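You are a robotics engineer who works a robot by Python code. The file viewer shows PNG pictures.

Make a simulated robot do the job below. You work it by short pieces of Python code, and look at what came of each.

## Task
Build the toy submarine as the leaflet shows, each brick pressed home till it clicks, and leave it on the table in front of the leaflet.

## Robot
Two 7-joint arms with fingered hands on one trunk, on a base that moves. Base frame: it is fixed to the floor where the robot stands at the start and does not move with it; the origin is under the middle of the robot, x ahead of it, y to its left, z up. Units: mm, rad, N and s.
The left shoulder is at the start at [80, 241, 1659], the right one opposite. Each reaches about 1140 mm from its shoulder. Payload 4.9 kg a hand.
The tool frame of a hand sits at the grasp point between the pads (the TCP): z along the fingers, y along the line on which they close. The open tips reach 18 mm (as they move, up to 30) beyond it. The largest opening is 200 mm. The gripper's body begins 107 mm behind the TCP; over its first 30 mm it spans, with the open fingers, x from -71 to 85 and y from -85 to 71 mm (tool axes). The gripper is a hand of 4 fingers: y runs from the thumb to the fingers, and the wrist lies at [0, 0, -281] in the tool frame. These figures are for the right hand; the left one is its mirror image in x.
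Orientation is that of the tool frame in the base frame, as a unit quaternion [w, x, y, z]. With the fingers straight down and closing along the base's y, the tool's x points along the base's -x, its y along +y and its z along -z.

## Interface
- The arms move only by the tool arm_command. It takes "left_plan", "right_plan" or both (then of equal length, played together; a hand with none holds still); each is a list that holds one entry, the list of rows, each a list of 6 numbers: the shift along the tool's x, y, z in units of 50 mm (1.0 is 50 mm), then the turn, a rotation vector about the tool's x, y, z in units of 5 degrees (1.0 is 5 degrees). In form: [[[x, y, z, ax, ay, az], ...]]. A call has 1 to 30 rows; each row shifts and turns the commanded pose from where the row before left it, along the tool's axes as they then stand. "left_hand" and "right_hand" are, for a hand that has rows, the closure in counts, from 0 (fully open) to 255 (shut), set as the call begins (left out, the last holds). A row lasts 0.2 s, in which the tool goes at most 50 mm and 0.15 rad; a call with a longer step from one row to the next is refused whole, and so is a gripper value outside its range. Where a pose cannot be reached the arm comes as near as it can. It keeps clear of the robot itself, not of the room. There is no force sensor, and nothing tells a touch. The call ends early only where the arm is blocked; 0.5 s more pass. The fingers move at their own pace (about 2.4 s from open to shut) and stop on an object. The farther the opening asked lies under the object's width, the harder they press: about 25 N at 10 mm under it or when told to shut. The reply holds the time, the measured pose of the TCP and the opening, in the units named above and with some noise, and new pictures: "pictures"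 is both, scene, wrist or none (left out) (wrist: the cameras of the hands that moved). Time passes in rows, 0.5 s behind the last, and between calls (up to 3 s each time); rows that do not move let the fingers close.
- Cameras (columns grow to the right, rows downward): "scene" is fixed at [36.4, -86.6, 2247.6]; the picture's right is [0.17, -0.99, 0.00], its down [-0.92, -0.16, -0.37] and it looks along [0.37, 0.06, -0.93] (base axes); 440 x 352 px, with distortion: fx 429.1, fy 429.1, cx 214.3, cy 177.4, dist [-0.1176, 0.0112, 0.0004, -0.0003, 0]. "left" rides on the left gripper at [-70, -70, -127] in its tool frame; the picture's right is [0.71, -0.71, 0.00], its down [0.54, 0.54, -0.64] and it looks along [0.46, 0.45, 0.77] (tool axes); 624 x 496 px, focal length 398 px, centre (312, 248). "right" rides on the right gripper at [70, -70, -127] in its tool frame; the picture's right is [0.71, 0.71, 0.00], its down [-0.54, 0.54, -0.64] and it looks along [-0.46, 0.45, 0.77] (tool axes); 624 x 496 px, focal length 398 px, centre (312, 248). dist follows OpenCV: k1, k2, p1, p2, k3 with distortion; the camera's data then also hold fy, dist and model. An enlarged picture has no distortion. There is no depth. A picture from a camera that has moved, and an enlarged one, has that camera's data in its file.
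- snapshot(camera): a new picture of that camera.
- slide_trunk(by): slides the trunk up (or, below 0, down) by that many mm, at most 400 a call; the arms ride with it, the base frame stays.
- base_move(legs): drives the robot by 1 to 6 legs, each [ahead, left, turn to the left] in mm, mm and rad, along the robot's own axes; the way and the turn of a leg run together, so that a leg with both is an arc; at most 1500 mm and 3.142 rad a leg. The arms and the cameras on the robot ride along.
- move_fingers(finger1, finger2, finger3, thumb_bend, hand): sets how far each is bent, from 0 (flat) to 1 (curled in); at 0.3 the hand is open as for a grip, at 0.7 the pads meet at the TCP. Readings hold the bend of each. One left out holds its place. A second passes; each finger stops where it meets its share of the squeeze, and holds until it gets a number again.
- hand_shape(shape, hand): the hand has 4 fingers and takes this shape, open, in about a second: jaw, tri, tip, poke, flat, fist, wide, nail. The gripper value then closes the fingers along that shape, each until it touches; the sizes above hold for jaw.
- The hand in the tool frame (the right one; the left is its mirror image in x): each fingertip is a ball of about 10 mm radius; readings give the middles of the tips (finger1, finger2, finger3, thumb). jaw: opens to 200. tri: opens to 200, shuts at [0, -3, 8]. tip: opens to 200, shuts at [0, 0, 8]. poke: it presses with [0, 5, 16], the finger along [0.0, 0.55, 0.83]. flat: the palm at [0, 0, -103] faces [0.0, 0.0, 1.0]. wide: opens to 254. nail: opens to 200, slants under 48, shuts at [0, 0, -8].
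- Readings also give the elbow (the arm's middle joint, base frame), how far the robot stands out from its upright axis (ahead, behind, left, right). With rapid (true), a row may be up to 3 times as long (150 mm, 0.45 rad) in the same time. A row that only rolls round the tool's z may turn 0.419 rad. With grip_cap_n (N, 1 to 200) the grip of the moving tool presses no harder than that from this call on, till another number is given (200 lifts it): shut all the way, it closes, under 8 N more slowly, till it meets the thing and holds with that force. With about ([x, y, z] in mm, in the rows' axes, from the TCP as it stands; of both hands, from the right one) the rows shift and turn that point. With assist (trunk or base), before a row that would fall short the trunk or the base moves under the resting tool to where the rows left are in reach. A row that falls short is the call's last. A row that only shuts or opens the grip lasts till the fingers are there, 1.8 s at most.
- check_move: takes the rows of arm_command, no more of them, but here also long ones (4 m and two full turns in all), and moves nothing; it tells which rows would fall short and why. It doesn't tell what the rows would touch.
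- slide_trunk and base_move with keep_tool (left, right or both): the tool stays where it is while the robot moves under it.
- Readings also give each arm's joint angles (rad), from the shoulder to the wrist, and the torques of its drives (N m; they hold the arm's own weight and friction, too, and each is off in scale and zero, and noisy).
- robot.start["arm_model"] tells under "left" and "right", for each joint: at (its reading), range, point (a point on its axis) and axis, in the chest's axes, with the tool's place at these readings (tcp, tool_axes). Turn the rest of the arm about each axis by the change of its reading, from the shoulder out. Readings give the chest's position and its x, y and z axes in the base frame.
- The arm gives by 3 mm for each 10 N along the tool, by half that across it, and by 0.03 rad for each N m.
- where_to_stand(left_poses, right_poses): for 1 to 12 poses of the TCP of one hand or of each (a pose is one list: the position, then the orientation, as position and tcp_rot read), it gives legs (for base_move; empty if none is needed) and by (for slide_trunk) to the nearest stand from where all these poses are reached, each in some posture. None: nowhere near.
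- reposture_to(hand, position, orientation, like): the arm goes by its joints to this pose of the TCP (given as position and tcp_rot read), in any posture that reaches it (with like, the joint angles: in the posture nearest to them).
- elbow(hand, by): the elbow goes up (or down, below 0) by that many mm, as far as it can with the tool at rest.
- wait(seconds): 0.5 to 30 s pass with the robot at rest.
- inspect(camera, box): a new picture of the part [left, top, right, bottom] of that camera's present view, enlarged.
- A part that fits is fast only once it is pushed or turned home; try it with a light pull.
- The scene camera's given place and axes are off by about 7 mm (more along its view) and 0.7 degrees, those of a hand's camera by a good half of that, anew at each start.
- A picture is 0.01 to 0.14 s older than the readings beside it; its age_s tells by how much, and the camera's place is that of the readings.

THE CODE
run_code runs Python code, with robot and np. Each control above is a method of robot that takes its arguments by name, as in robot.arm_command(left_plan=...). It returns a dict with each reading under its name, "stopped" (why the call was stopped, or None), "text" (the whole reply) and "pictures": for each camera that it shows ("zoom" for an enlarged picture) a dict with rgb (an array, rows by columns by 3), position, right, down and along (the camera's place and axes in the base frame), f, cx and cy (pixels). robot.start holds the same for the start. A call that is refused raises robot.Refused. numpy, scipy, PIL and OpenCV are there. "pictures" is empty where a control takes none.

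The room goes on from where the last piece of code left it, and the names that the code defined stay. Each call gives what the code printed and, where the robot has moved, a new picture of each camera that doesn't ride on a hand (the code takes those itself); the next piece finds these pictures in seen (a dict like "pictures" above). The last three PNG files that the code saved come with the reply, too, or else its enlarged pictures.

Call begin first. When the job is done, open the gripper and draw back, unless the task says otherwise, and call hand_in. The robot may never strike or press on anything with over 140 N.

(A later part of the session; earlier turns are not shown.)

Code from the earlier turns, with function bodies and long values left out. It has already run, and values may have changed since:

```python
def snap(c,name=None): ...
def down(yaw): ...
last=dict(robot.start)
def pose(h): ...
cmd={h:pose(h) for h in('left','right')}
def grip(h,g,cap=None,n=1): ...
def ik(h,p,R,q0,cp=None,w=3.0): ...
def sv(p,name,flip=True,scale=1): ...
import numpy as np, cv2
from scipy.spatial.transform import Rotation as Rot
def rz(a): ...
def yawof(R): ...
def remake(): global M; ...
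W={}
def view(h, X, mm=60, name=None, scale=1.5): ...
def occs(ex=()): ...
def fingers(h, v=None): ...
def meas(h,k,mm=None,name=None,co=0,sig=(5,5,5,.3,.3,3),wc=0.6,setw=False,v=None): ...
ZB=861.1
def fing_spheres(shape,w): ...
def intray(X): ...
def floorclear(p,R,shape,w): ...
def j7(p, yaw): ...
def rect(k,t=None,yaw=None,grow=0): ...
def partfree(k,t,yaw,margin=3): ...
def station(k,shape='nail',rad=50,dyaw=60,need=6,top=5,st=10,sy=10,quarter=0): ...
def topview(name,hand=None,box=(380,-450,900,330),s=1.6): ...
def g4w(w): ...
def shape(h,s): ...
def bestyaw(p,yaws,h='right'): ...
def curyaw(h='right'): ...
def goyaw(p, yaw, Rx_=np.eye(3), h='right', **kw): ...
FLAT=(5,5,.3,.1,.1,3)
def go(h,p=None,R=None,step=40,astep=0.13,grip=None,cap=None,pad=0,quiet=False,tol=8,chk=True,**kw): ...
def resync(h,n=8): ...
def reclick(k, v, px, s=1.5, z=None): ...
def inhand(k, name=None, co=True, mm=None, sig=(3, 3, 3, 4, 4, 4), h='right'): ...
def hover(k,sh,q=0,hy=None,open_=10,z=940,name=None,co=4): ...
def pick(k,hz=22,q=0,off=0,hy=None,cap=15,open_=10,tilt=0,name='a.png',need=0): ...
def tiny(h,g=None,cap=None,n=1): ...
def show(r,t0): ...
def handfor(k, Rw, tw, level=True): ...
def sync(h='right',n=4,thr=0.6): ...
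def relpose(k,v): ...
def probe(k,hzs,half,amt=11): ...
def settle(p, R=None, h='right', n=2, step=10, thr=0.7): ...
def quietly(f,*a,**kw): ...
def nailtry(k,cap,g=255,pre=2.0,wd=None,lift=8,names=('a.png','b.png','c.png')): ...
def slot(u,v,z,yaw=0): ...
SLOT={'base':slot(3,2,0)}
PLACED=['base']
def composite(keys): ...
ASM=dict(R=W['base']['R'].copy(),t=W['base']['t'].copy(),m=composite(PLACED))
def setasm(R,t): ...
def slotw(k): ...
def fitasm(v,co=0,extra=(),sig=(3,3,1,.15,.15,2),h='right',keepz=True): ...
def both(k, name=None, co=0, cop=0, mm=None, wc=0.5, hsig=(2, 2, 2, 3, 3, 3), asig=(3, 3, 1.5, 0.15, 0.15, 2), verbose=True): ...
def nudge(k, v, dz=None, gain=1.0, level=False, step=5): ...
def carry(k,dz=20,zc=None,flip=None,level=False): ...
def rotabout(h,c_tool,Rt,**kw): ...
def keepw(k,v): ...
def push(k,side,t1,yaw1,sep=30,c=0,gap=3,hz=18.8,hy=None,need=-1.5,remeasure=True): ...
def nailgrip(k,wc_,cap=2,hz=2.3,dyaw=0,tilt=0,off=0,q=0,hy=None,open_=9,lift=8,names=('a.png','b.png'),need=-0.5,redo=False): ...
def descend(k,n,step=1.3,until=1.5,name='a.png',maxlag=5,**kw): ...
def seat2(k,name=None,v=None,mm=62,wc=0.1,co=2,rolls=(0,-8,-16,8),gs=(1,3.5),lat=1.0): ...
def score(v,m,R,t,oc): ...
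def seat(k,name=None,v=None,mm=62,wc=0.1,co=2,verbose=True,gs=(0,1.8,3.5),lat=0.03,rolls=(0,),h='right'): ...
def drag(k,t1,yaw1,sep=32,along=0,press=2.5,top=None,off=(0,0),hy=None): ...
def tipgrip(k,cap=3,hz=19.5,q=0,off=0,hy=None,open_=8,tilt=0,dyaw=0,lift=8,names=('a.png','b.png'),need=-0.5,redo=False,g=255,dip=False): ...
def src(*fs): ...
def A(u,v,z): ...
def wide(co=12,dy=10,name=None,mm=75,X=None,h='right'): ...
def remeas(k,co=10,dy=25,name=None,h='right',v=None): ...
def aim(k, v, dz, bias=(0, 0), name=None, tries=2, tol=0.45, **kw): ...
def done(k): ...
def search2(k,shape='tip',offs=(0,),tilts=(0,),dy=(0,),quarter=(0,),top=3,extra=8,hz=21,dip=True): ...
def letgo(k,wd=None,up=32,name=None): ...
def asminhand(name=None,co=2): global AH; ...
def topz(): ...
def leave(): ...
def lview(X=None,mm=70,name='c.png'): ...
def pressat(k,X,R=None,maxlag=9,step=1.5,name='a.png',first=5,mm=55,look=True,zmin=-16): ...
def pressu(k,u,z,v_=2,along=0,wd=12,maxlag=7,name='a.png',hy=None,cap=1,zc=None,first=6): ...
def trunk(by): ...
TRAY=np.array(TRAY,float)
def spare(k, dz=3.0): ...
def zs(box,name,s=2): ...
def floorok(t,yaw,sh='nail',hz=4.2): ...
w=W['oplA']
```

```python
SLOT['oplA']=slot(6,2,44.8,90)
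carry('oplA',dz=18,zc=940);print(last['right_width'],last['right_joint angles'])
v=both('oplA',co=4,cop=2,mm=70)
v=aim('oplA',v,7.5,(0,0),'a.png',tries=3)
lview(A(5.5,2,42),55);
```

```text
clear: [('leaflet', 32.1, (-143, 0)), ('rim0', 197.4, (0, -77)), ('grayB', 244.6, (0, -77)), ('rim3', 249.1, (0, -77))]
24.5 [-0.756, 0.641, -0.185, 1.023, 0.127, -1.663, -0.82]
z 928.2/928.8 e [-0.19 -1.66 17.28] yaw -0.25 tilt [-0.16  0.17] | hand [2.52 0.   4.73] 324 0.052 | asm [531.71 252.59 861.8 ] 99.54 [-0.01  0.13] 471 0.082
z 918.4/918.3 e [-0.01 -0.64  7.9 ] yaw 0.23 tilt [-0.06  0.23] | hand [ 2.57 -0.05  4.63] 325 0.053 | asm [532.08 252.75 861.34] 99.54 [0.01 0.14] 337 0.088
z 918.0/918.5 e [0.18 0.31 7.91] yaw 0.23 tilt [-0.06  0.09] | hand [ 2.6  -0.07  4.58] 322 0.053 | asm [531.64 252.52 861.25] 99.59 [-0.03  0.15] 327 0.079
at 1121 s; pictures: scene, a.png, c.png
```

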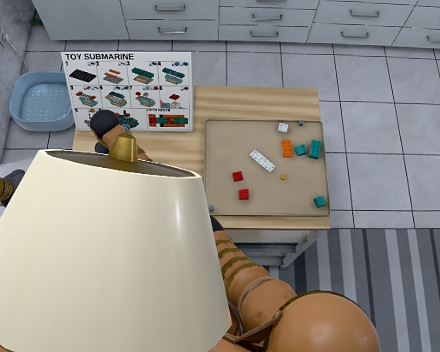

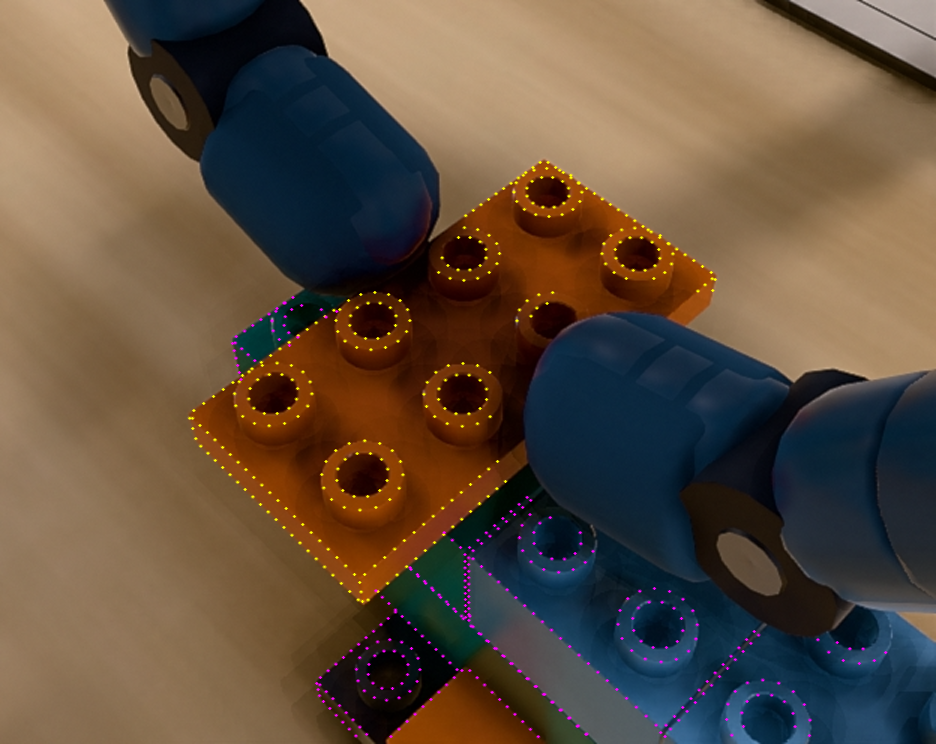

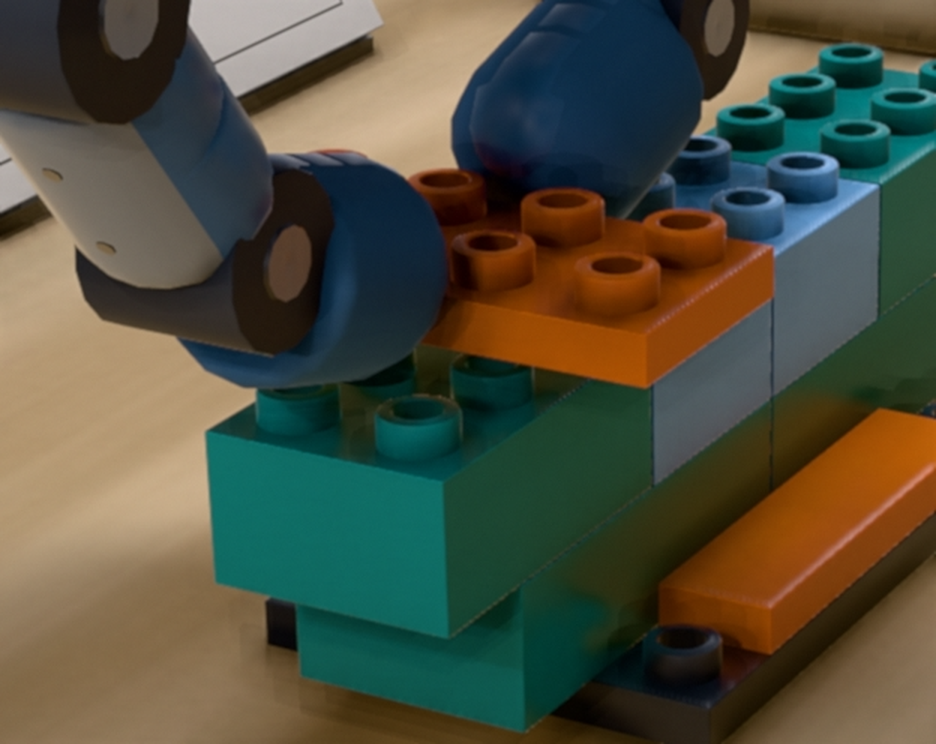

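```python
v=descend('oplA',7,step=1.3,until=2.0,maxlag=3.2);show(last,0)
lview(A(5.5,2,42),55);
```

```text
z 916.7/917.6 e [0.41 0.29 6.2 ] yaw 0.23 tilt [-0.11  0.08] | hand [ 2.56 -0.03  4.66] 323 0.059 | asm [531.58 253.19 861.98] 99.60 [-0.01  0.15] 331 0.081
z 915.4/916.7 e [0.65 0.19 5.1 ] yaw 0.25 tilt [-0.09  0.15] | hand [ 2.55 -0.03  4.67] 322 0.057 | asm [532.14 252.42 861.39] 99.54 [-0.01  0.12] 322 0.08
z 914.1/913.7 e [0.24 0.1  3.59] yaw 0.25 tilt [-0.04  0.16] | hand [ 2.59 -0.08  4.61] 323 0.059 | asm [531.24 252.36 861.05] 99.51 [-0.06  0.13] 322 0.079
z 912.8/913.2 e [ 0.21 -0.21  3.05] yaw 0.07 tilt [0.38 0.14] | hand [ 2.61 -0.09  4.5 ] 333 0.062 | asm [531.6  252.63 860.95] 99.78 [-0.03  0.12] 324 0.08
z 911.5/913.4 e [ 0.22 -0.21  2.79] yaw 0.07 tilt [1.1  0.22] | hand [ 2.73 -0.29  3.87] 332 0.054 | asm [531.9  254.01 861.46] 99.79 [-0.02  0.11] 321 0.079
z 910.2/913.1 e [ 0.18 -0.22  2.82] yaw 0.12 tilt [1.31 0.36] | hand [ 2.79 -0.23  3.66] 333 0.068 | asm [531.91 254.12 861.15] 99.80 [-0.01  0.11] 303 0.085
z 908.9/911.9 e [ 0.22 -0.21  2.55] yaw 0.15 tilt [2.07 0.1 ] | hand [ 2.95 -0.32  3.25] 333 0.064 | asm [531.81 252.21 861.38] 99.73 [-0.02  0.12] 305 0.08
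  t 1124.6 w 26.3 f2 (22.0 -8.0) th (-23.3 -8.2) f1 (137 -6) z 911.9
at 1125 s; pictures: scene, a.png, c.png
```

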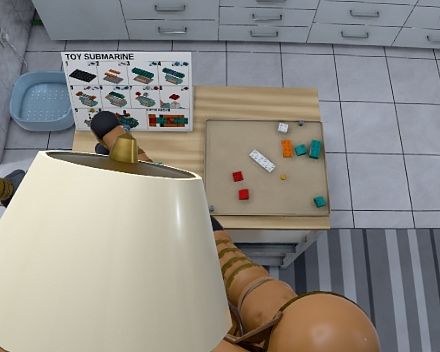

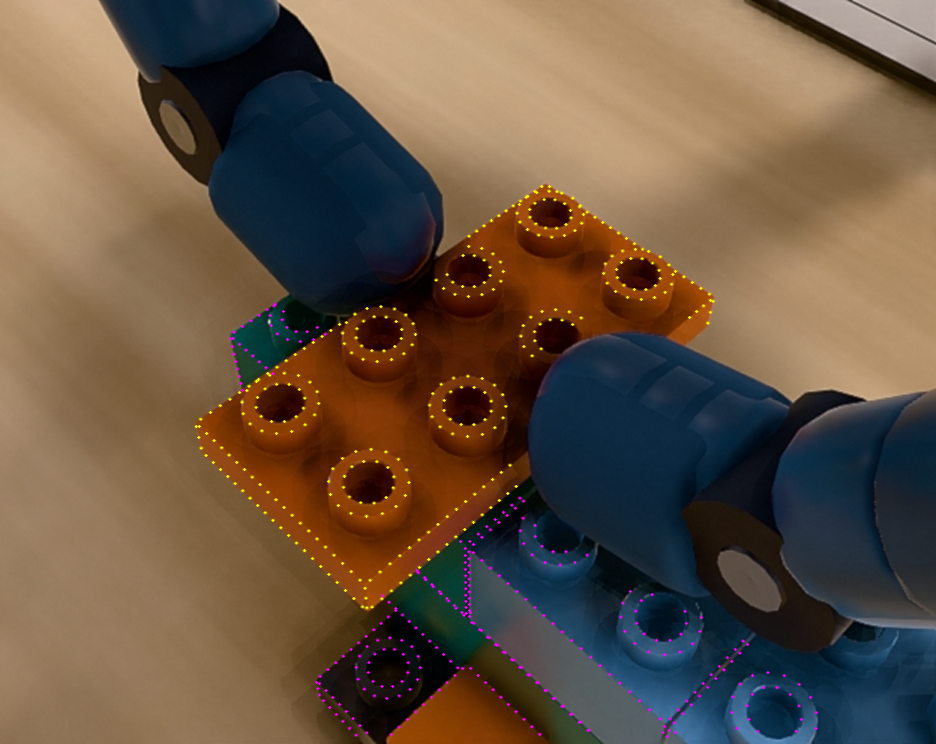

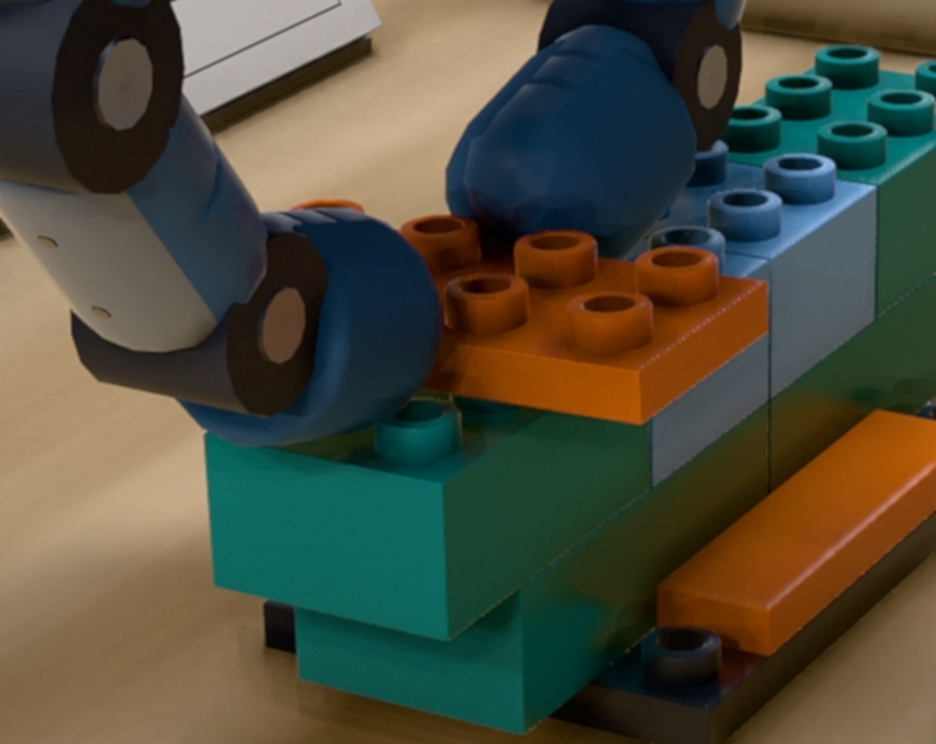

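```python
go('right',cmd['right'][0]+[0,0,2.2],quiet=True,pad=1)
r=grip('right',g4w(43),cap=3,n=6);show(r,0)
v=seat('oplA','a.png',lat=0.5,mm=65,gs=(1,3))
if abs(v['e'][:2]).max()<0.8:
    go('right',cmd['right'][0]+[0,0,5],step=2.5,quiet=True,pad=1);v=seat('oplA','a.png',lat=0.5,mm=65,gs=(1,3))
lview(A(5.5,2,42),55);
```

```text
t 1127.3 w 43.7 f2 (30.9 -7.0) th (-30.9 -8.4) f1 (145 -12) z 911.6
oplA z 911.1/911.6 e [ 0.19 -0.17  2.65] yaw 0.13 tilt [2.14 0.02] 377 0.061 sc 0.97 | asm [532.08 251.99 861.82] 99.74 [0.   0.12] 369 0.078
oplA z 916.1/916.7 e [ 0.18 -0.17  2.66] yaw 0.14 tilt [2.13 0.05] 375 0.068 sc 0.96 | asm [531.4  253.06 861.17] 99.76 [-0.02  0.15] 392 0.081
at 1128 s; pictures: scene, a.png, c.png
```

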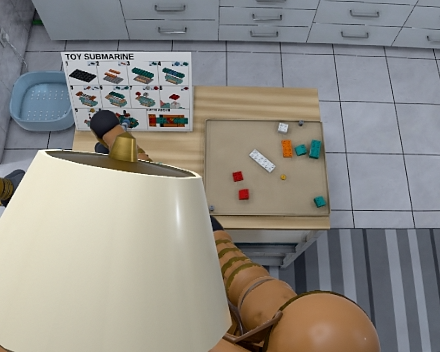

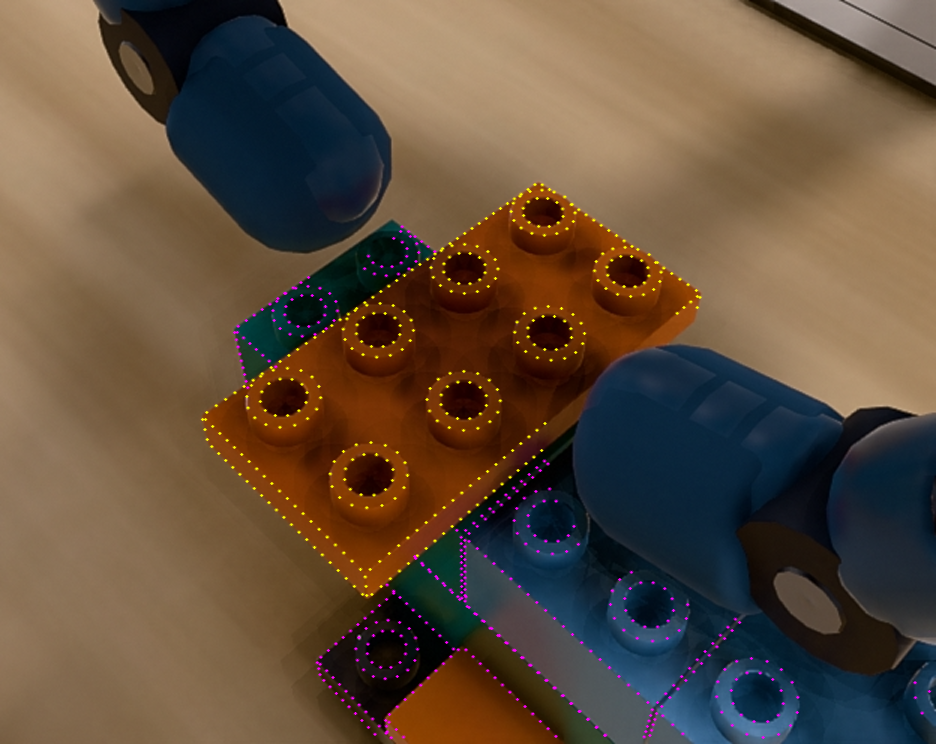

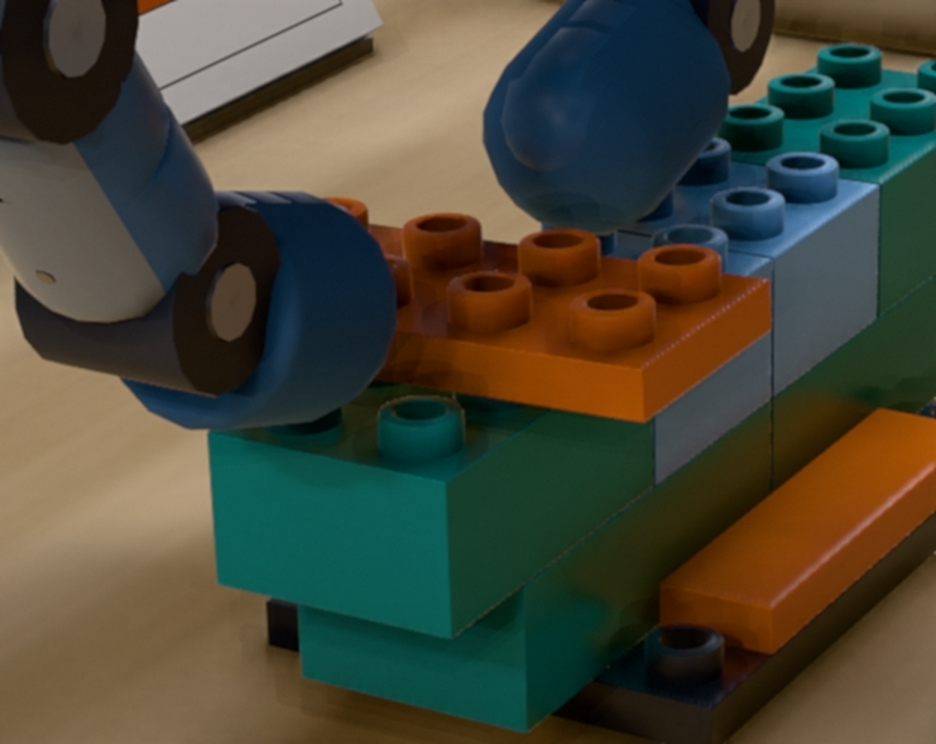

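```python
pressu('oplA',5.9,51.2+3.2,along=45,wd=7,first=7,maxlag=9)
done('oplA');wide(co=8,dy=6,X=A(4.5,2,40));v=seat('oplA','b.png',mm=65);lview(A(5,2,40),60);
```

```text
w 10.7
press 5.5/5.7 4.0/4.3 2.5/3.8 1.0/4.3 -0.5/4.1 -2.0/2.4 -3.5/2.2 -5.0/0.5 -6.5/0.4 -8.0/0.0 -9.5/0.0 torques 22.38 3.96
  t 1143.3 w 7.9 f2 (13.3 6.8) th (-14.8 8.0) f1 (146 -13) z 933.5
  t 1144.1 w 6.8 f2 (14.1 9.1) th (-12.7 8.2) f1 (146 -13) z 955.8
asm [530.65 253.85 860.99] 99.85 [-0.04  0.26] 1037 0.085 sc 0.98
oplA z 955.5/955.6 e [ 0.01 -0.02 -0.06] yaw 0.17 tilt [ 0.44 -0.05] 367 0.069 sc 0.96 | asm [530.68 253.6  861.24] 99.92 [-0.01  0.2 ] 476 0.08
at 1146 s; pictures: scene, a.png, b.png, c.png
```

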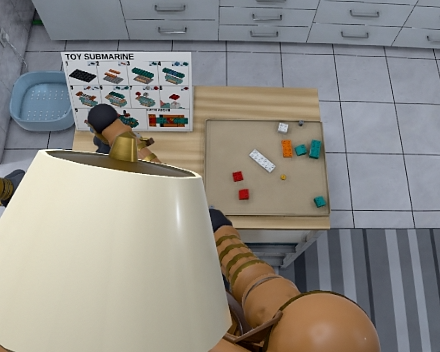

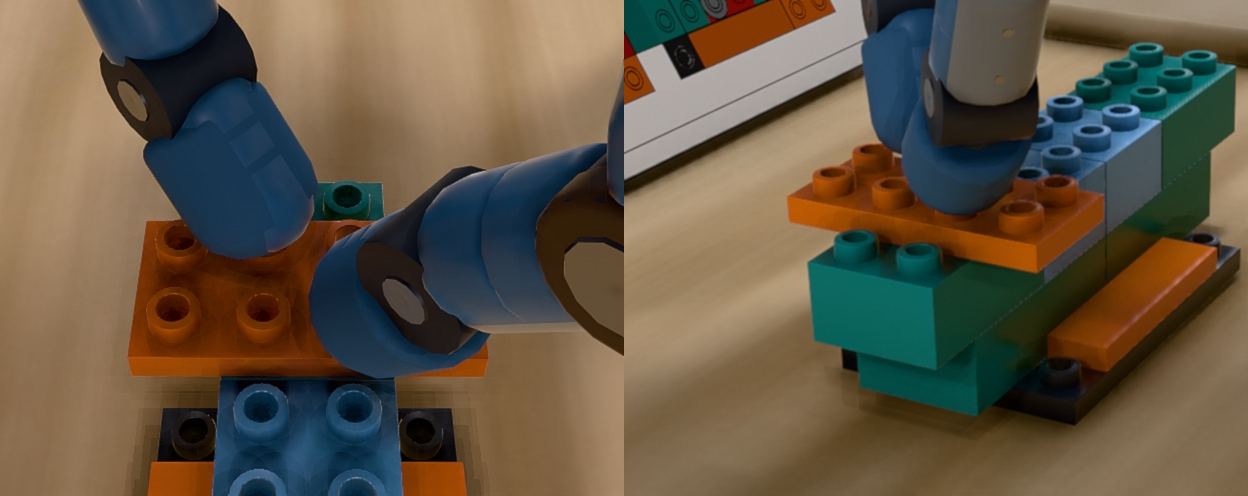

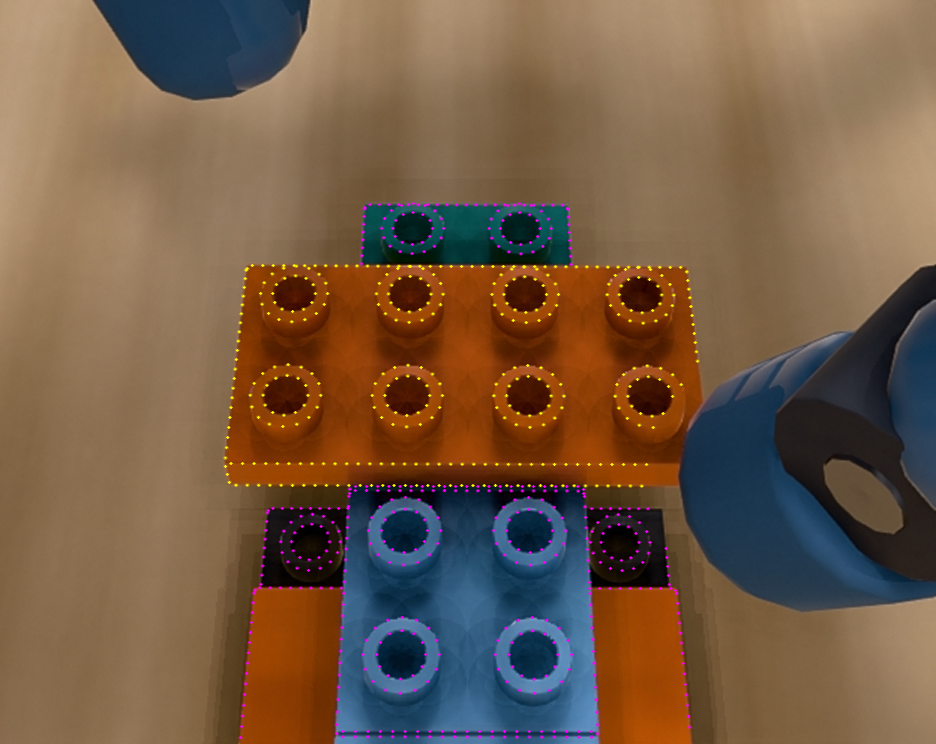

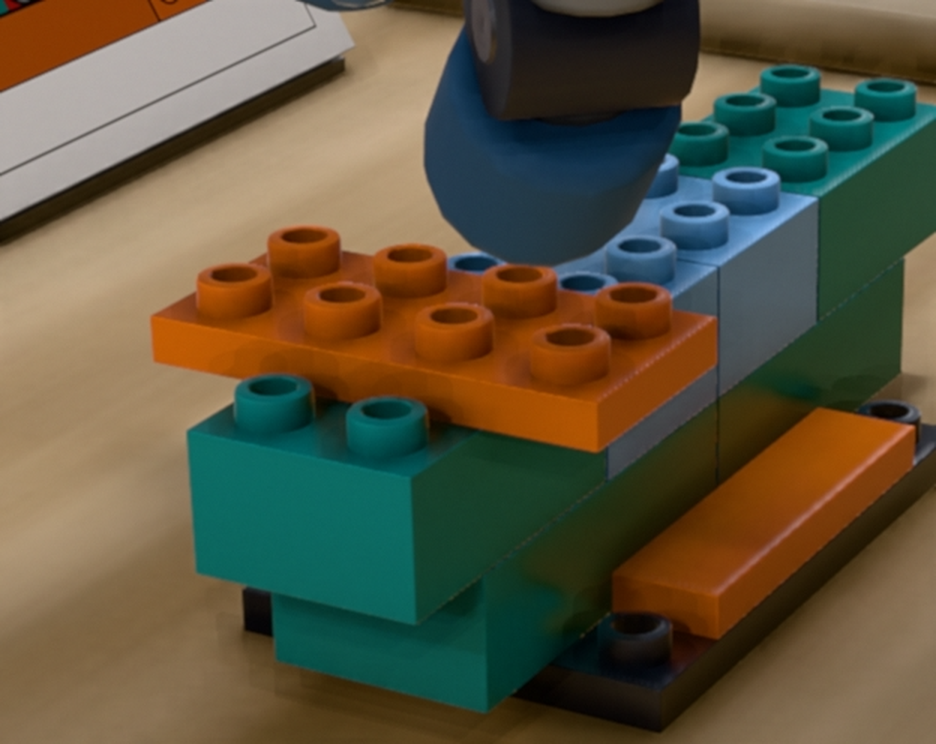

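```python
leave()
shape('left','poke');print(last['left_fingertips'],last['left_bend'],last['left_width'],last['left_joint angles'])
sv(snap('left'),'a.png',True,1.3)
def leftR(az,tilt,spin=0):
    # tool y (level part) points to azimuth az; the wrist leans that way by tilt
    ax=np.array([-np.sin(np.radians(az)),np.cos(np.radians(az)),0])
    return Rot.from_rotvec(ax*np.radians(tilt)).as_matrix()@down(az-90+spin)
for az in (100,130,160):
  for sp in (0,180,90,-90):
    R=leftR(az,42,sp);p=A(6,2,64)-R@[0,0,8]
    q=ik('left',p,R,np.array(last['left_joint angles']));print(az,sp,(R@[0,0,-281]).round(),q)
```

```text
[[-32.7, -0.6, -36.8], [0.9, 32.6, -35.6], [32.7, 0.2, -37.1], [-0.1, 0.7, 7.2]] [0.75, 0.75, 0.75, 0.82] 0.0 [-0.609, -0.492, 1.237, 2.107, 0.916, -1.777, -1.997]
100 0 [-33. 185. 209.] (array([-1.72, -1.15,  0.64,  1.8 ,  0.27, -0.03, -3.  ]), np.float64(149.47686977161928), np.float64(2.220446049250313e-16))
100 180 [-33. 185. 209.] (array([ 1.  ,  0.06, -0.48,  1.73,  0.77, -1.95, -1.68]), np.float64(0.03640924187929726), np.float64(0.05223564588509211))
100 90 [-33. 185. 209.] (array([-1.41, -0.66,  1.34,  1.73,  1.35, -1.37, -2.93]), np.float64(0.047057707041662206), np.float64(0.07244491983483847))
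100 -90 [-33. 185. 209.] (array([ 0.99,  0.06, -0.47,  1.73,  0.77, -1.96, -0.11]), np.float64(0.03672279487129993), np.float64(0.05161796804160601))
130 0 [-121.  144.  209.] (array([-1.55, -1.15,  0.76,  2.02,  0.59, -0.42, -3.  ]), np.float64(45.606347674198325), np.float64(1.9984014443252818e-14))
130 180 [-121.  144.  209.] (array([-0.84, -0.46,  1.02,  1.96,  0.99, -1.28, -1.01]), np.float64(0.007316021202029534), np.float64(0.6062023154018001))
130 90 [-121.  144.  209.] (array([-1.02, -0.61,  1.04,  1.96,  1.07, -1.11, -2.47]), np.float64(0.018696713086853122), np.float64(0.5315530435723033))
130 -90 [-121.  144.  209.] (array([-0.83, -0.45,  1.02,  1.96,  0.99, -1.28,  0.56]), np.float64(0.007433051335990171), np.float64(0.6060878859307854))
160 0 [-177.   64.  209.] (array([-1.29, -0.96,  0.76,  2.13,  0.29, -0.68, -2.67]), np.float64(0.04398838813526879), np.float64(0.1910809029861824))
160 180 [-177.   64.  209.] (array([-0.18, -0.43,  0.42,  2.13,  0.55, -1.1 , -0.59]), np.float64(0.009835754657694677), np.float64(0.4389303492230767))
160 90 [-177.   64.  209.] (array([-0.64, -0.56,  0.66,  2.13,  0.54, -0.96, -1.89]), np.float64(0.00976096072040547), np.float64(0.4390096598002411))
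160 -90 [-177.   64.  209.] (array([-0.16, -0.42,  0.4 ,  2.13,  0.55, -1.11,  0.97]), np.float64(0.00992975186404599), np.float64(0.43887028487846536))
at 1150 s; pictures: scene, a.png
```

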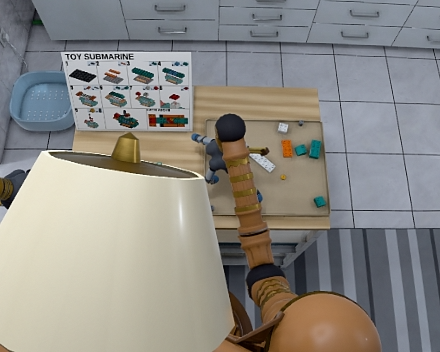

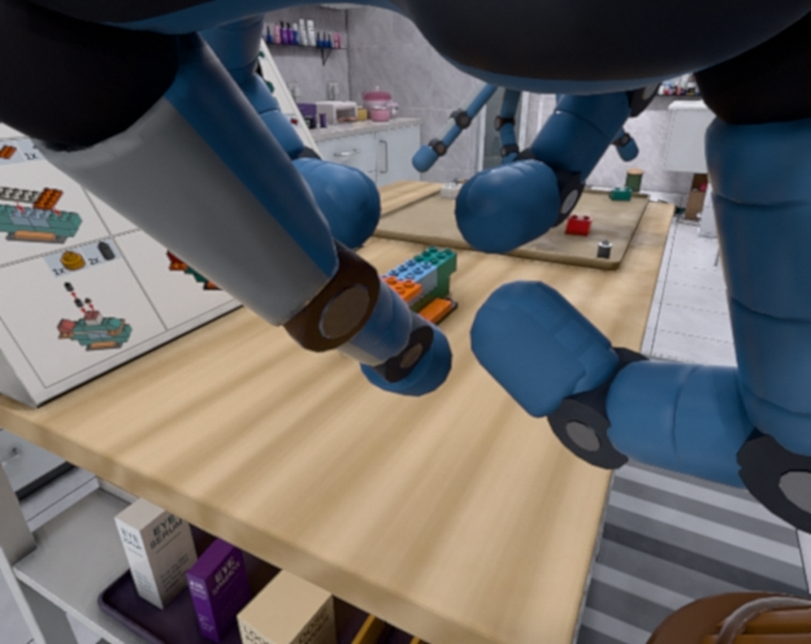

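```python
def chain(pts,n=3):
    P=np.array(pts,float);return np.concatenate([np.linspace(P[i],P[i+1],n,endpoint=False) for i in range(len(P)-1)]+[P[-1:]])
def handS(h,sh,w=40):
    a=w/2;S=[]
    def add(d,pts):
        for r,z,rad in chain(pts):S.append((d[0]*r,d[1]*r,z,rad))
    if sh=='poke':
        add((0,-1),[(0,8,10),(11,-2,12.5),(20,-12,11),(34,-32,11),(55,-55,13),(56,-112,15)])
        for d in[(1,0),(0,1),(-1,0)]:add(d,[(33,-36,11),(55,-33,12.5),(91,-48,13),(56,-112,15)])
    else:
        L=[(a+12,6,12),(a+21,-2,12.5),(a+29,-10,10.5),(a+36,-30,11),(min(a+50,max(70,a+30)),-50,12),(56,-112,15)] if sh=='tip' else [(a+9,-9,9),(a+20,-11.5,11.5),(a+34.6,-14,10),(a+45,-27,10.5),(a+60,-45,13),(56,-112,15)]
        for d in[(0,1),(0,-1)]:add(d,L)
        for d in[(1,0),(-1,0)]:add(d,[(138,-8,12),(132,-28,13),(112,-52,13),(56,-112,15)])
    for z in(-125,-150):
        for an in range(0,360,30):S.append((48*np.cos(np.radians(an)),48*np.sin(np.radians(an)),z,22))
    for z in(-190,-230,-281):S.append((0,0,z,52))
    sx=1 if h=='right' else -1;S+=[(70*sx,-70,-127,22),(82*sx,-82,-148,22)]
    return np.array(S)
def handdist(pl,Rl,pr,Rr,shr,w,shl='poke',wl=40):
    a=handS('left',shl,wl);b=handS('right',shr,w);Xa=a[:,:3]@Rl.T+pl;Xb=b[:,:3]@Rr.T+pr
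    D=np.linalg.norm(Xa[:,None]-Xb[None],axis=2)-a[:,3,None]-b[None,:,3];i,j=np.unravel_index(D.argmin(),D.shape)
    return round(D.min(),1),a[i,:3].round(),b[j,:3].round()
def envdist(h,p,R,sh,w=40,skip=0,keys=None):
    a=handS(h,sh,w)[skip:];X=a[:,:3]@R.T+p;out={'table':(X[:,2]-a[:,3]-ZB).min()}
    L=(X-[683,305,860])@rz(10);out['leaflet']=(np.linalg.norm(np.maximum(np.c_[-(L[:,0]*0.85-L[:,2]*0.52),abs(L[:,1])-215,L[:,0]-200],0),axis=1)-a[:,3]).min()
    for k in (keys or PLACED):
        o=W[k];m=M[o['ty']];L=(X-o['t'])@o['R'];d=np.c_[abs(L[:,0])-m['a'],abs(L[:,1])-m['b'],L[:,2]-m['h']-3.4];out[k]=(np.linalg.norm(np.maximum(d,0),axis=1)-a[:,3]).min()
    return [(k,round(float(v),1)) for k,v in sorted(out.items(),key=lambda kv:kv[1])[:3]]
ay=yawof(ASM['R']);pr=A(-2,2,44.8+4.3);Rr=down(ay-90)
for az in (110,125,140):
  for tl in (35,45):
    for sp in (45,90,135):
        R=leftR(az,tl,sp);p=A(6,2,62.3)-R@[0,0,8];q=ik('left',p,R,np.array(last['left_joint angles']))
        print(az,tl,sp,handdist(p,R,pr,Rr,'nail',42)[0],handdist(p,R,A(-1.5,2,72.4),down(ay-180+25),'tip',12)[0],handdist(p,R,A(-1.5,2,72.4),down(ay-180-25),'tip',12)[0],envdist('left',p,R,'poke',skip=3),q[0].round(2),round(q[1],1))
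```

```text
110 35 45 26.5 -21.2 4.9 [('oplA', 7.9), ('t23b', 14.3), ('blueB', 19.2)] [-1.64 -1.15  0.96  1.95  1.23 -0.75 -3.  ] 32.5
110 35 90 3.1 -12.8 -0.7 [('oplA', 3.4), ('t23b', 9.8), ('blueB', 20.2)] [-1.33 -0.65  1.25  1.86  1.15 -1.32 -2.67] 0.0
110 35 135 28.5 -21.2 -11.9 [('oplA', -1.1), ('t23b', 5.3), ('blueB', 22.1)] [-1.27 -0.56  1.29  1.86  1.09 -1.42 -1.93] 0.0
110 45 45 28.5 -15.6 12.5 [('oplA', 7.8), ('t23b', 14.2), ('blueB', 20.4)] [-1.6  -1.15  0.9   1.96  1.24 -0.59 -3.  ] 64.0
110 45 90 19.8 -8.5 11.7 [('oplA', 2.3), ('t23b', 8.7), ('blueB', 20.4)] [-1.26 -0.62  1.26  1.78  1.33 -1.28 -2.85] 0.0
110 45 135 33.7 -15.6 -2.3 [('oplA', -3.2), ('t23b', 3.2), ('blueB', 21.4)] [-1.21 -0.55  1.29  1.78  1.27 -1.36 -2.09] 0.0
125 35 45 18.4 -16.7 3.9 [('oplA', 7.9), ('t23b', 14.3), ('blueB', 20.3)] [-1.39 -0.93  1.03  1.96  1.12 -0.9  -3.  ] 0.1
125 35 90 9.4 -20.3 -7.5 [('oplA', 3.4), ('t23b', 9.8), ('blueB', 21.9)] [-1.15 -0.61  1.13  1.96  1.   -1.24 -2.43] 0.0
125 35 135 18.4 -16.7 -2.4 [('oplA', -1.1), ('t23b', 5.3), ('blueB', 22.9)] [-1.05 -0.5   1.13  1.96  0.94 -1.35 -1.72] 0.0
125 45 45 27.8 -19.0 15.8 [('oplA', 7.8), ('t23b', 14.2), ('blueB', 21.5)] [-1.52 -1.15  0.85  1.94  1.31 -0.45 -3.  ] 14.1
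125 45 90 21.8 -19.1 9.3 [('oplA', 2.3), ('t23b', 8.7), ('blueB', 22.1)] [-1.05 -0.61  1.08  1.9   1.19 -1.12 -2.62] 0.0
125 45 135 27.8 -19.0 6.6 [('oplA', -3.2), ('t23b', 3.2), ('blueB', 22.2)] [-0.94 -0.5   1.09  1.9   1.12 -1.25 -1.9 ] 0.0
140 35 45 7.6 -13.6 -4.2 [('oplA', 7.9), ('t23b', 14.3), ('blueB', 21.4)] [-1.21 -0.79  0.97  2.05  0.84 -0.97 -2.74] 0.0
140 35 90 16.5 -12.9 -7.3 [('oplA', 3.4), ('t23b', 9.8), ('blueB', 23.1)] [-0.97 -0.57  0.97  2.05  0.8  -1.17 -2.18] 0.0
140 35 135 7.6 -13.6 -4.2 [('oplA', -1.1), ('t23b', 5.3), ('blueB', 22.9)] [-0.82 -0.46  0.93  2.05  0.76 -1.27 -1.5 ] 0.0
140 45 45 17.9 -19.1 11.1 [('oplA', 7.8), ('t23b', 14.2), ('blueB', 22.4)] [-1.19 -0.89  0.88  2.    1.   -0.66 -2.85] 0.1
140 45 90 23.9 -16.6 8.4 [('oplA', 2.3), ('t23b', 8.7), ('blueB', 23.3)] [-0.88 -0.62  0.9   2.    0.98 -0.97 -2.34] 0.0
140 45 135 17.9 -19.1 11.1 [('oplA', -3.2), ('t23b', 3.2), ('blueB', 22.2)] [-0.65 -0.48  0.84  2.    0.94 -1.13 -1.69] 0.0
at 1150 s; pictures: none, as the robot has not moved
```

```python
hy,wd=hover('oplB','tip',open_=30);w=W['oplB']
drag('oplB',w['t']+[8,62,0],yawof(w['R'])-5,press=3.5,top=7.4)
v=remeas('oplB',co=10,dy=20,name='b.png')
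search2('oplB','nail',quarter=(0,),dy=(0,-4,4),tilts=(0,),offs=(0,-4,4),extra=8,hz=4.2,top=4);
```

```text
oplB [ 714.81 -236.76  866.14] yaw -166.09 tilt [-0.02 -0.05] 379 0.046 [0.05 0.08 0.16]
  clear: [('w22', 15.3, (0, 35)), ('slA', 18.9, (0, -18)), ('t24b', 20.6, (-143, 0)), ('rim2', 22.1, (-143, 0))]
  clear: [('t24b', 8.2, (-143, 0)), ('w22', 13.4, (0, 35)), ('rim2', 24.6, (-143, 0)), ('wpl', 38.8, (0, -27))]
  clear: [('t24b', 8.4, (-143, 0)), ('slA', 20.7, (-143, 0)), ('w22', 21.2, (0, 27)), ('wpl', 26.2, (0, -27))]
touch 893.2/893.8 891.7/891.9 890.2/891.3 888.7/891.2 887.2/891.2
right at [ 723.9 -175.9  890.3] err [ 1.1 -1.1  2.6] rot err [-0.14 -0.34 -0.15] w 12.8
oplB [ 723.65 -175.58  866.07] yaw -170.24 tilt [-0.04  0.04] 422 0.048 [0.07 0.06 0.17]
  score 0.98
oplB c 10.3 q 0 off 0 tilt 0 dyaw 4  clear: [('wpl', 10.3, (-128, 0)), ('yel', 11.4, (-136, 0)), ('slA', 20.0, (0, 65)), ('rim1', 22.8, (128, 0))]
oplB c 9.8 q 0 off 4 tilt 0 dyaw 0  clear: [('wpl', 9.8, (-128, 0)), ('slA', 15.2, (0, 65)), ('rim1', 19.0, (128, 0)), ('yel', 20.4, (-128, 0))]
oplB c 6.0 q 0 off 0 tilt 0 dyaw 0  clear: [('wpl', 6.0, (-128, 0)), ('slA', 17.2, (0, 65)), ('yel', 20.9, (-136, 0)), ('rim1', 23.0, (128, 0))]
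oplB c 7.5 q 0 off -4 tilt 0 dyaw 4  clear: [('wpl', 7.5, (-128, 0)), ('yel', 11.5, (-136, 0)), ('w22', 20.3, (0, 55)), ('slA', 22.8, (0, 65))]
at 1175 s; pictures: scene, b.png
```

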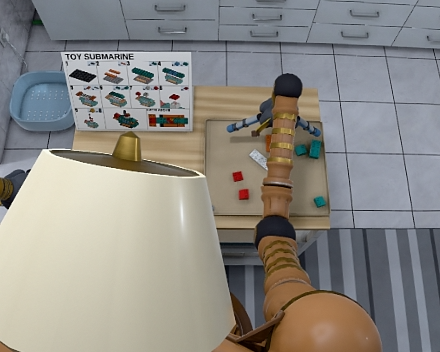

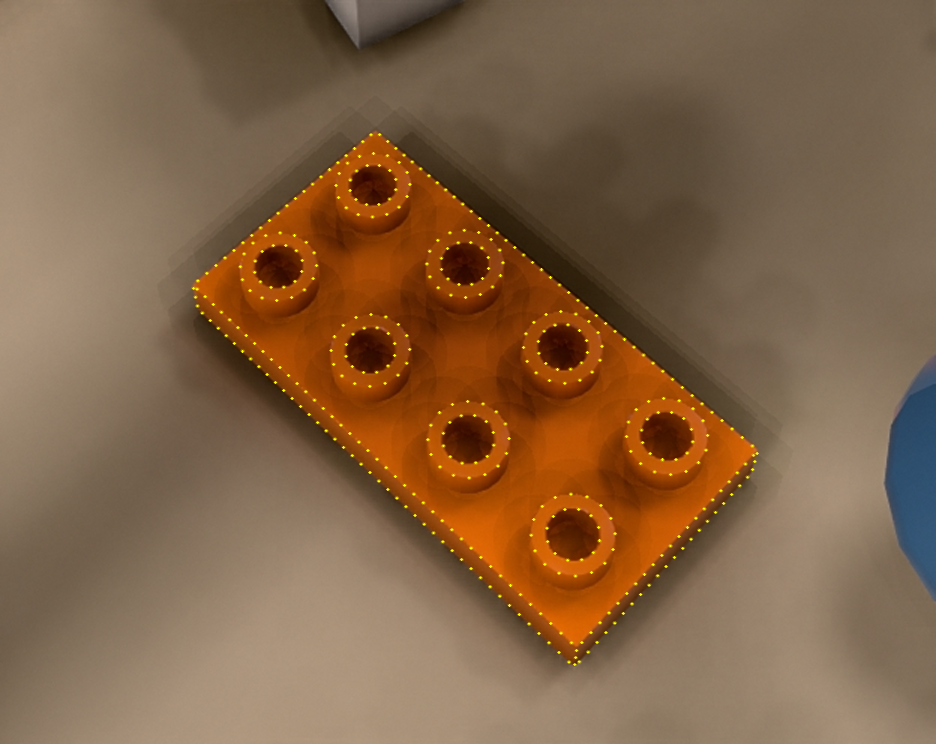

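```python
nailgrip('oplB',21,cap=3,hz=4.2,dyaw=1.5,off=0,open_=8,need=2)
```

```text
oplB [ 723.54 -175.69  866.  ] yaw -170.24 tilt [-0.03 -0.03] 348 0.05 [0.05 0.08 0.19]
  clear: [('wpl', 15.2, (0, -55)), ('slA', 18.0, (0, 65)), ('yel', 19.2, (-143, 0)), ('w22', 26.8, (0, 55))]
hand to part [ 0.68  0.19 15.43]
before [-0.82  0.26  5.01]
before [ 1.05 -0.18  4.16]
  t 0.0 w 40.3 f2 (29.3 -7.4) th (-30.2 -8.7) f1 (146 -14) z 871.0
  t 1.6 w 24.7 f2 (22.2 -7.9) th (-22.0 -7.8) f1 (138 -6) z 870.9
  t 2.3 w 24.6 f2 (22.2 -7.9) th (-22.0 -7.8) f1 (137 -7) z 871.0
  t 3.0 w 24.6 f2 (22.2 -7.9) th (-22.0 -7.8) f1 (137 -7) z 871.0
closed [0.67 0.04 4.07] [-0.25 -0.16]
  t 4.0 w 24.6 f2 (22.2 -7.9) th (-22.0 -7.8) f1 (137 -7) z 878.2
in hand oplB [ 0.69 -0.01  4.07] rel yaw -0.11 tilt(world) [-0.03 -0.13] z 873.7 {'n': 332, 'med': 0.051, 'sd': array([0.09, 0.14, 0.19, 0.23, 0.17, 0.11])}
  t 6.0 w 24.6 f2 (22.2 -7.9) th (-22.0 -7.8) f1 (137 -7) z 877.9
in hand oplB [ 0.7  -0.03  4.05] rel yaw -0.12 tilt(world) [-0.02 -0.07] z 873.5 {'n': 331, 'med': 0.051, 'sd': array([0.09, 0.14, 0.19, 0.22, 0.17, 0.11])}
at 1190 s; pictures: scene, a.png, b.png
```

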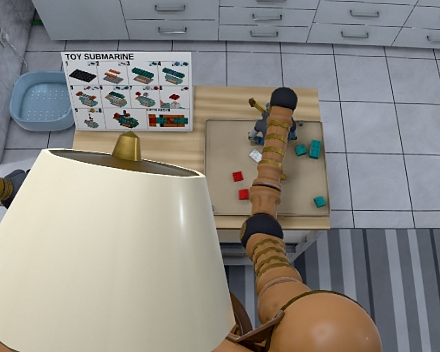

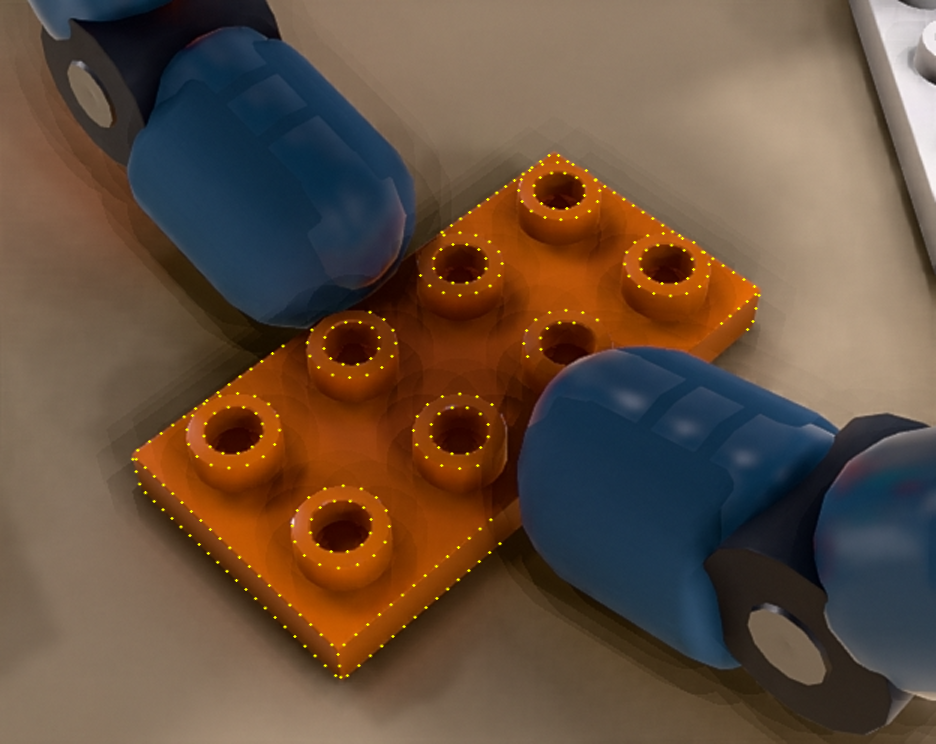

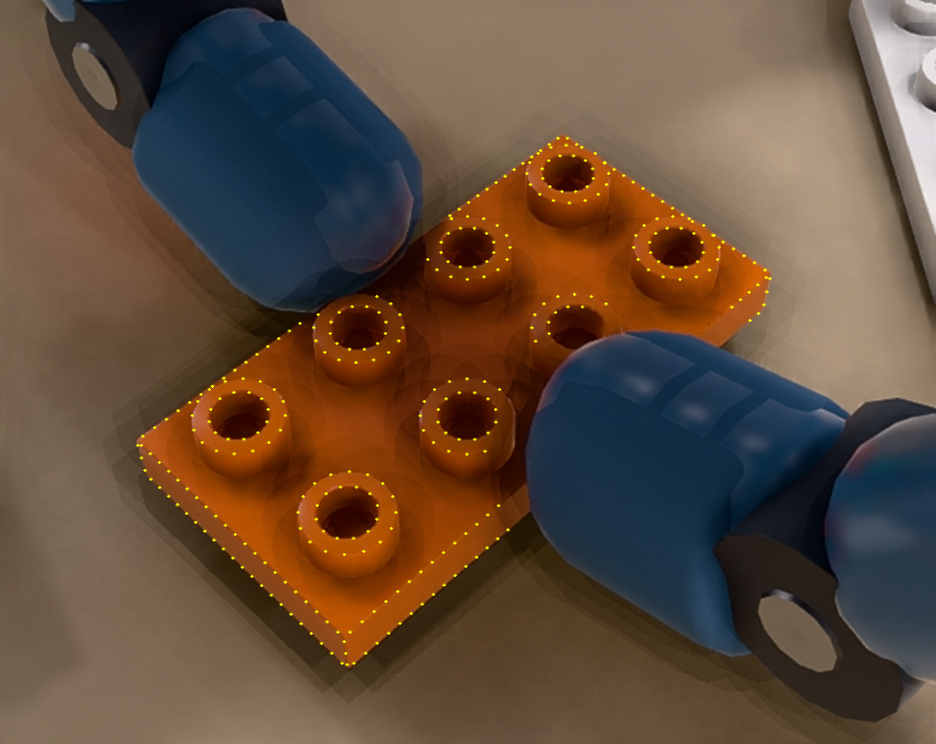

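```python
SLOT['oplB']=slot(-2,2,44.8,90)
go('right',cmd['right'][0]*[1,1,0]+[0,0,940],step=12,quiet=True)
goyaw([560,-60,945],yawof(ASM['R'])-90,step=30,astep=0.1,quiet=True)
goyaw([555,90,945],yawof(ASM['R'])-90,step=30,astep=0.1,quiet=True);v=inhand('oplB')
RL=leftR(133,45,88)
def ltip(): 
    p,R=pose('left');return p+R@np.array(last['left_fingertips'][3])
def lgo(X,R=None,**kw):
    R=RL if R is None else R;go('left',np.array(X)-R@np.array([0,0.5,7.5]),R,quiet=True,**kw)
lgo(A(6,2,62.3+45)+[-25,25,0],step=25,astep=0.1);lgo(A(6,2,62.3+22),step=12,pad=2)
print(ltip()-A(6,2,62.3),last['left_joint angles'],last['left_elbow'])
v=view('left',A(6,2,55),60);sv(v,'a.png',True,1.5)
sv(view('right',A(4,2,60),90),'b.png',True,1.5)
```

```text
in hand oplB [0.49 0.45 4.43] rel yaw -0.18 tilt(world) [-0.29 -0.37] z 940.9 {'n': 321, 'med': 0.036, 'sd': array([0.09, 0.13, 0.18, 0.2 , 0.16, 0.1 ])}
[-1.31  0.02 20.95] [-0.689, -0.349, 0.976, 1.95, 0.953, -1.34, -2.646] [-0.2, 350.6, 1110.2]
at 1205 s; pictures: scene, a.png, b.png
```

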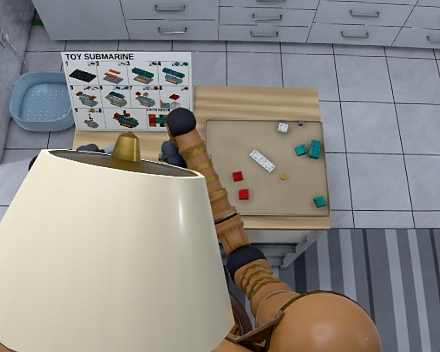

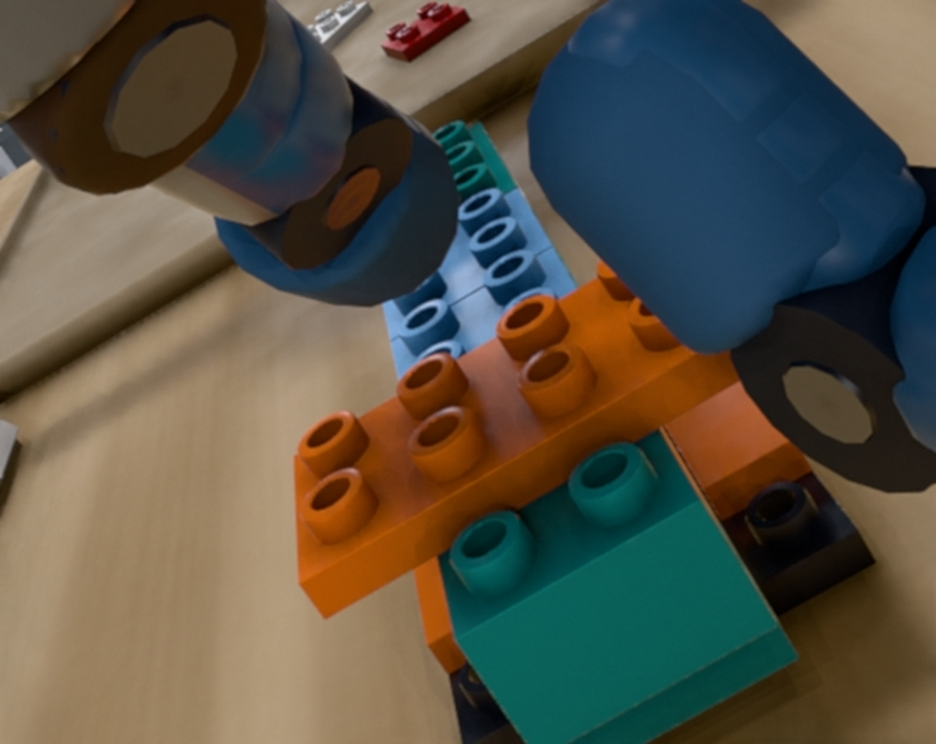

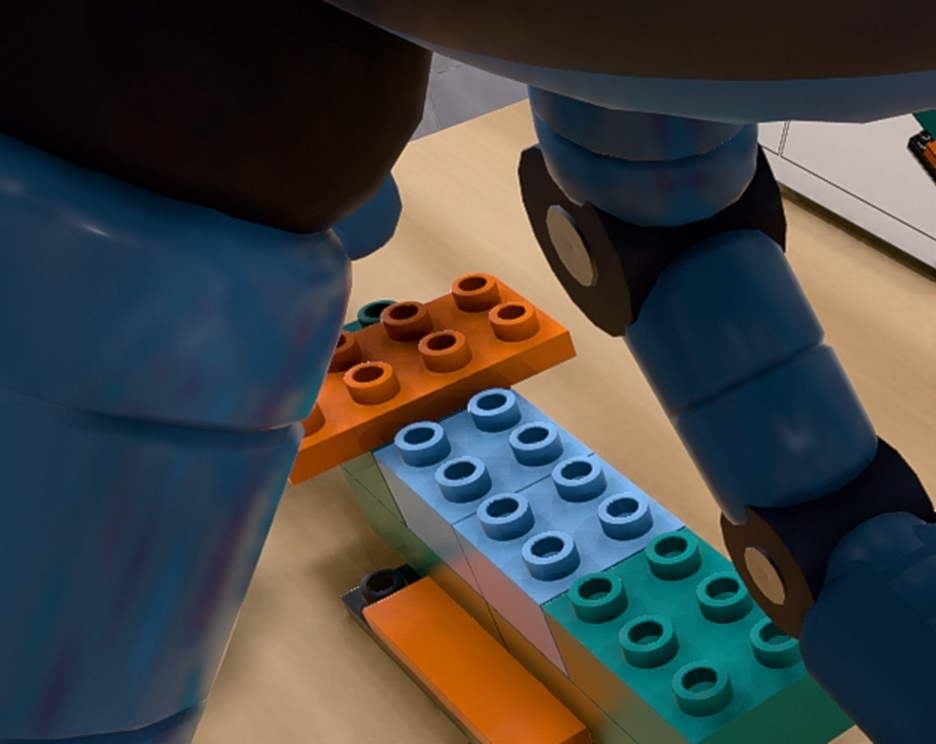

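```python
def lhold(u=5.8,z=62.3,lag=2.5,v_=2):
    X=A(u,v_,z);lgo(X+[0,0,10],step=6,pad=2);e=ltip()-(X+[0,0,10]);lgo(X+[0,0,8]-e,pad=2);e2=ltip()-(X+[0,0,8]);print('left err',e,e2)
    z0=cmd['left'][0][2]-pose('left')[0][2];log=[]
    for i in range(14):
        go('left',cmd['left'][0]-[0,0,1.3],quiet=True,pad=1);l=pose('left')[0][2]-cmd['left'][0][2]+z0;log.append('%.1f(%.1f)'%((ltip()-X)[2],l))
        if l>lag:break
    print(' '.join(log),ltip()-X,last['left_fingertips'][3])
go('right',[575,75,945],quiet=True)
lhold()
v=view('left',A(6,2,55),60);sv(v,'a.png',True,1.5)
sv(view('right',A(4,2,60),90),'b.png',True,1.5)
```

```text
left err [-0.46  0.09 -0.85] [ 0.43  0.27 -0.65]
7.6(1.5) 5.4(0.6) 3.9(0.4) 2.9(0.7) 2.1(1.2) -0.5(0.7) -0.7(1.8) -0.2(3.0) [ 1.05  0.38 -0.24] [0.3, 0.0, 8.0]
at 1213 s; pictures: scene, a.png, b.png
```

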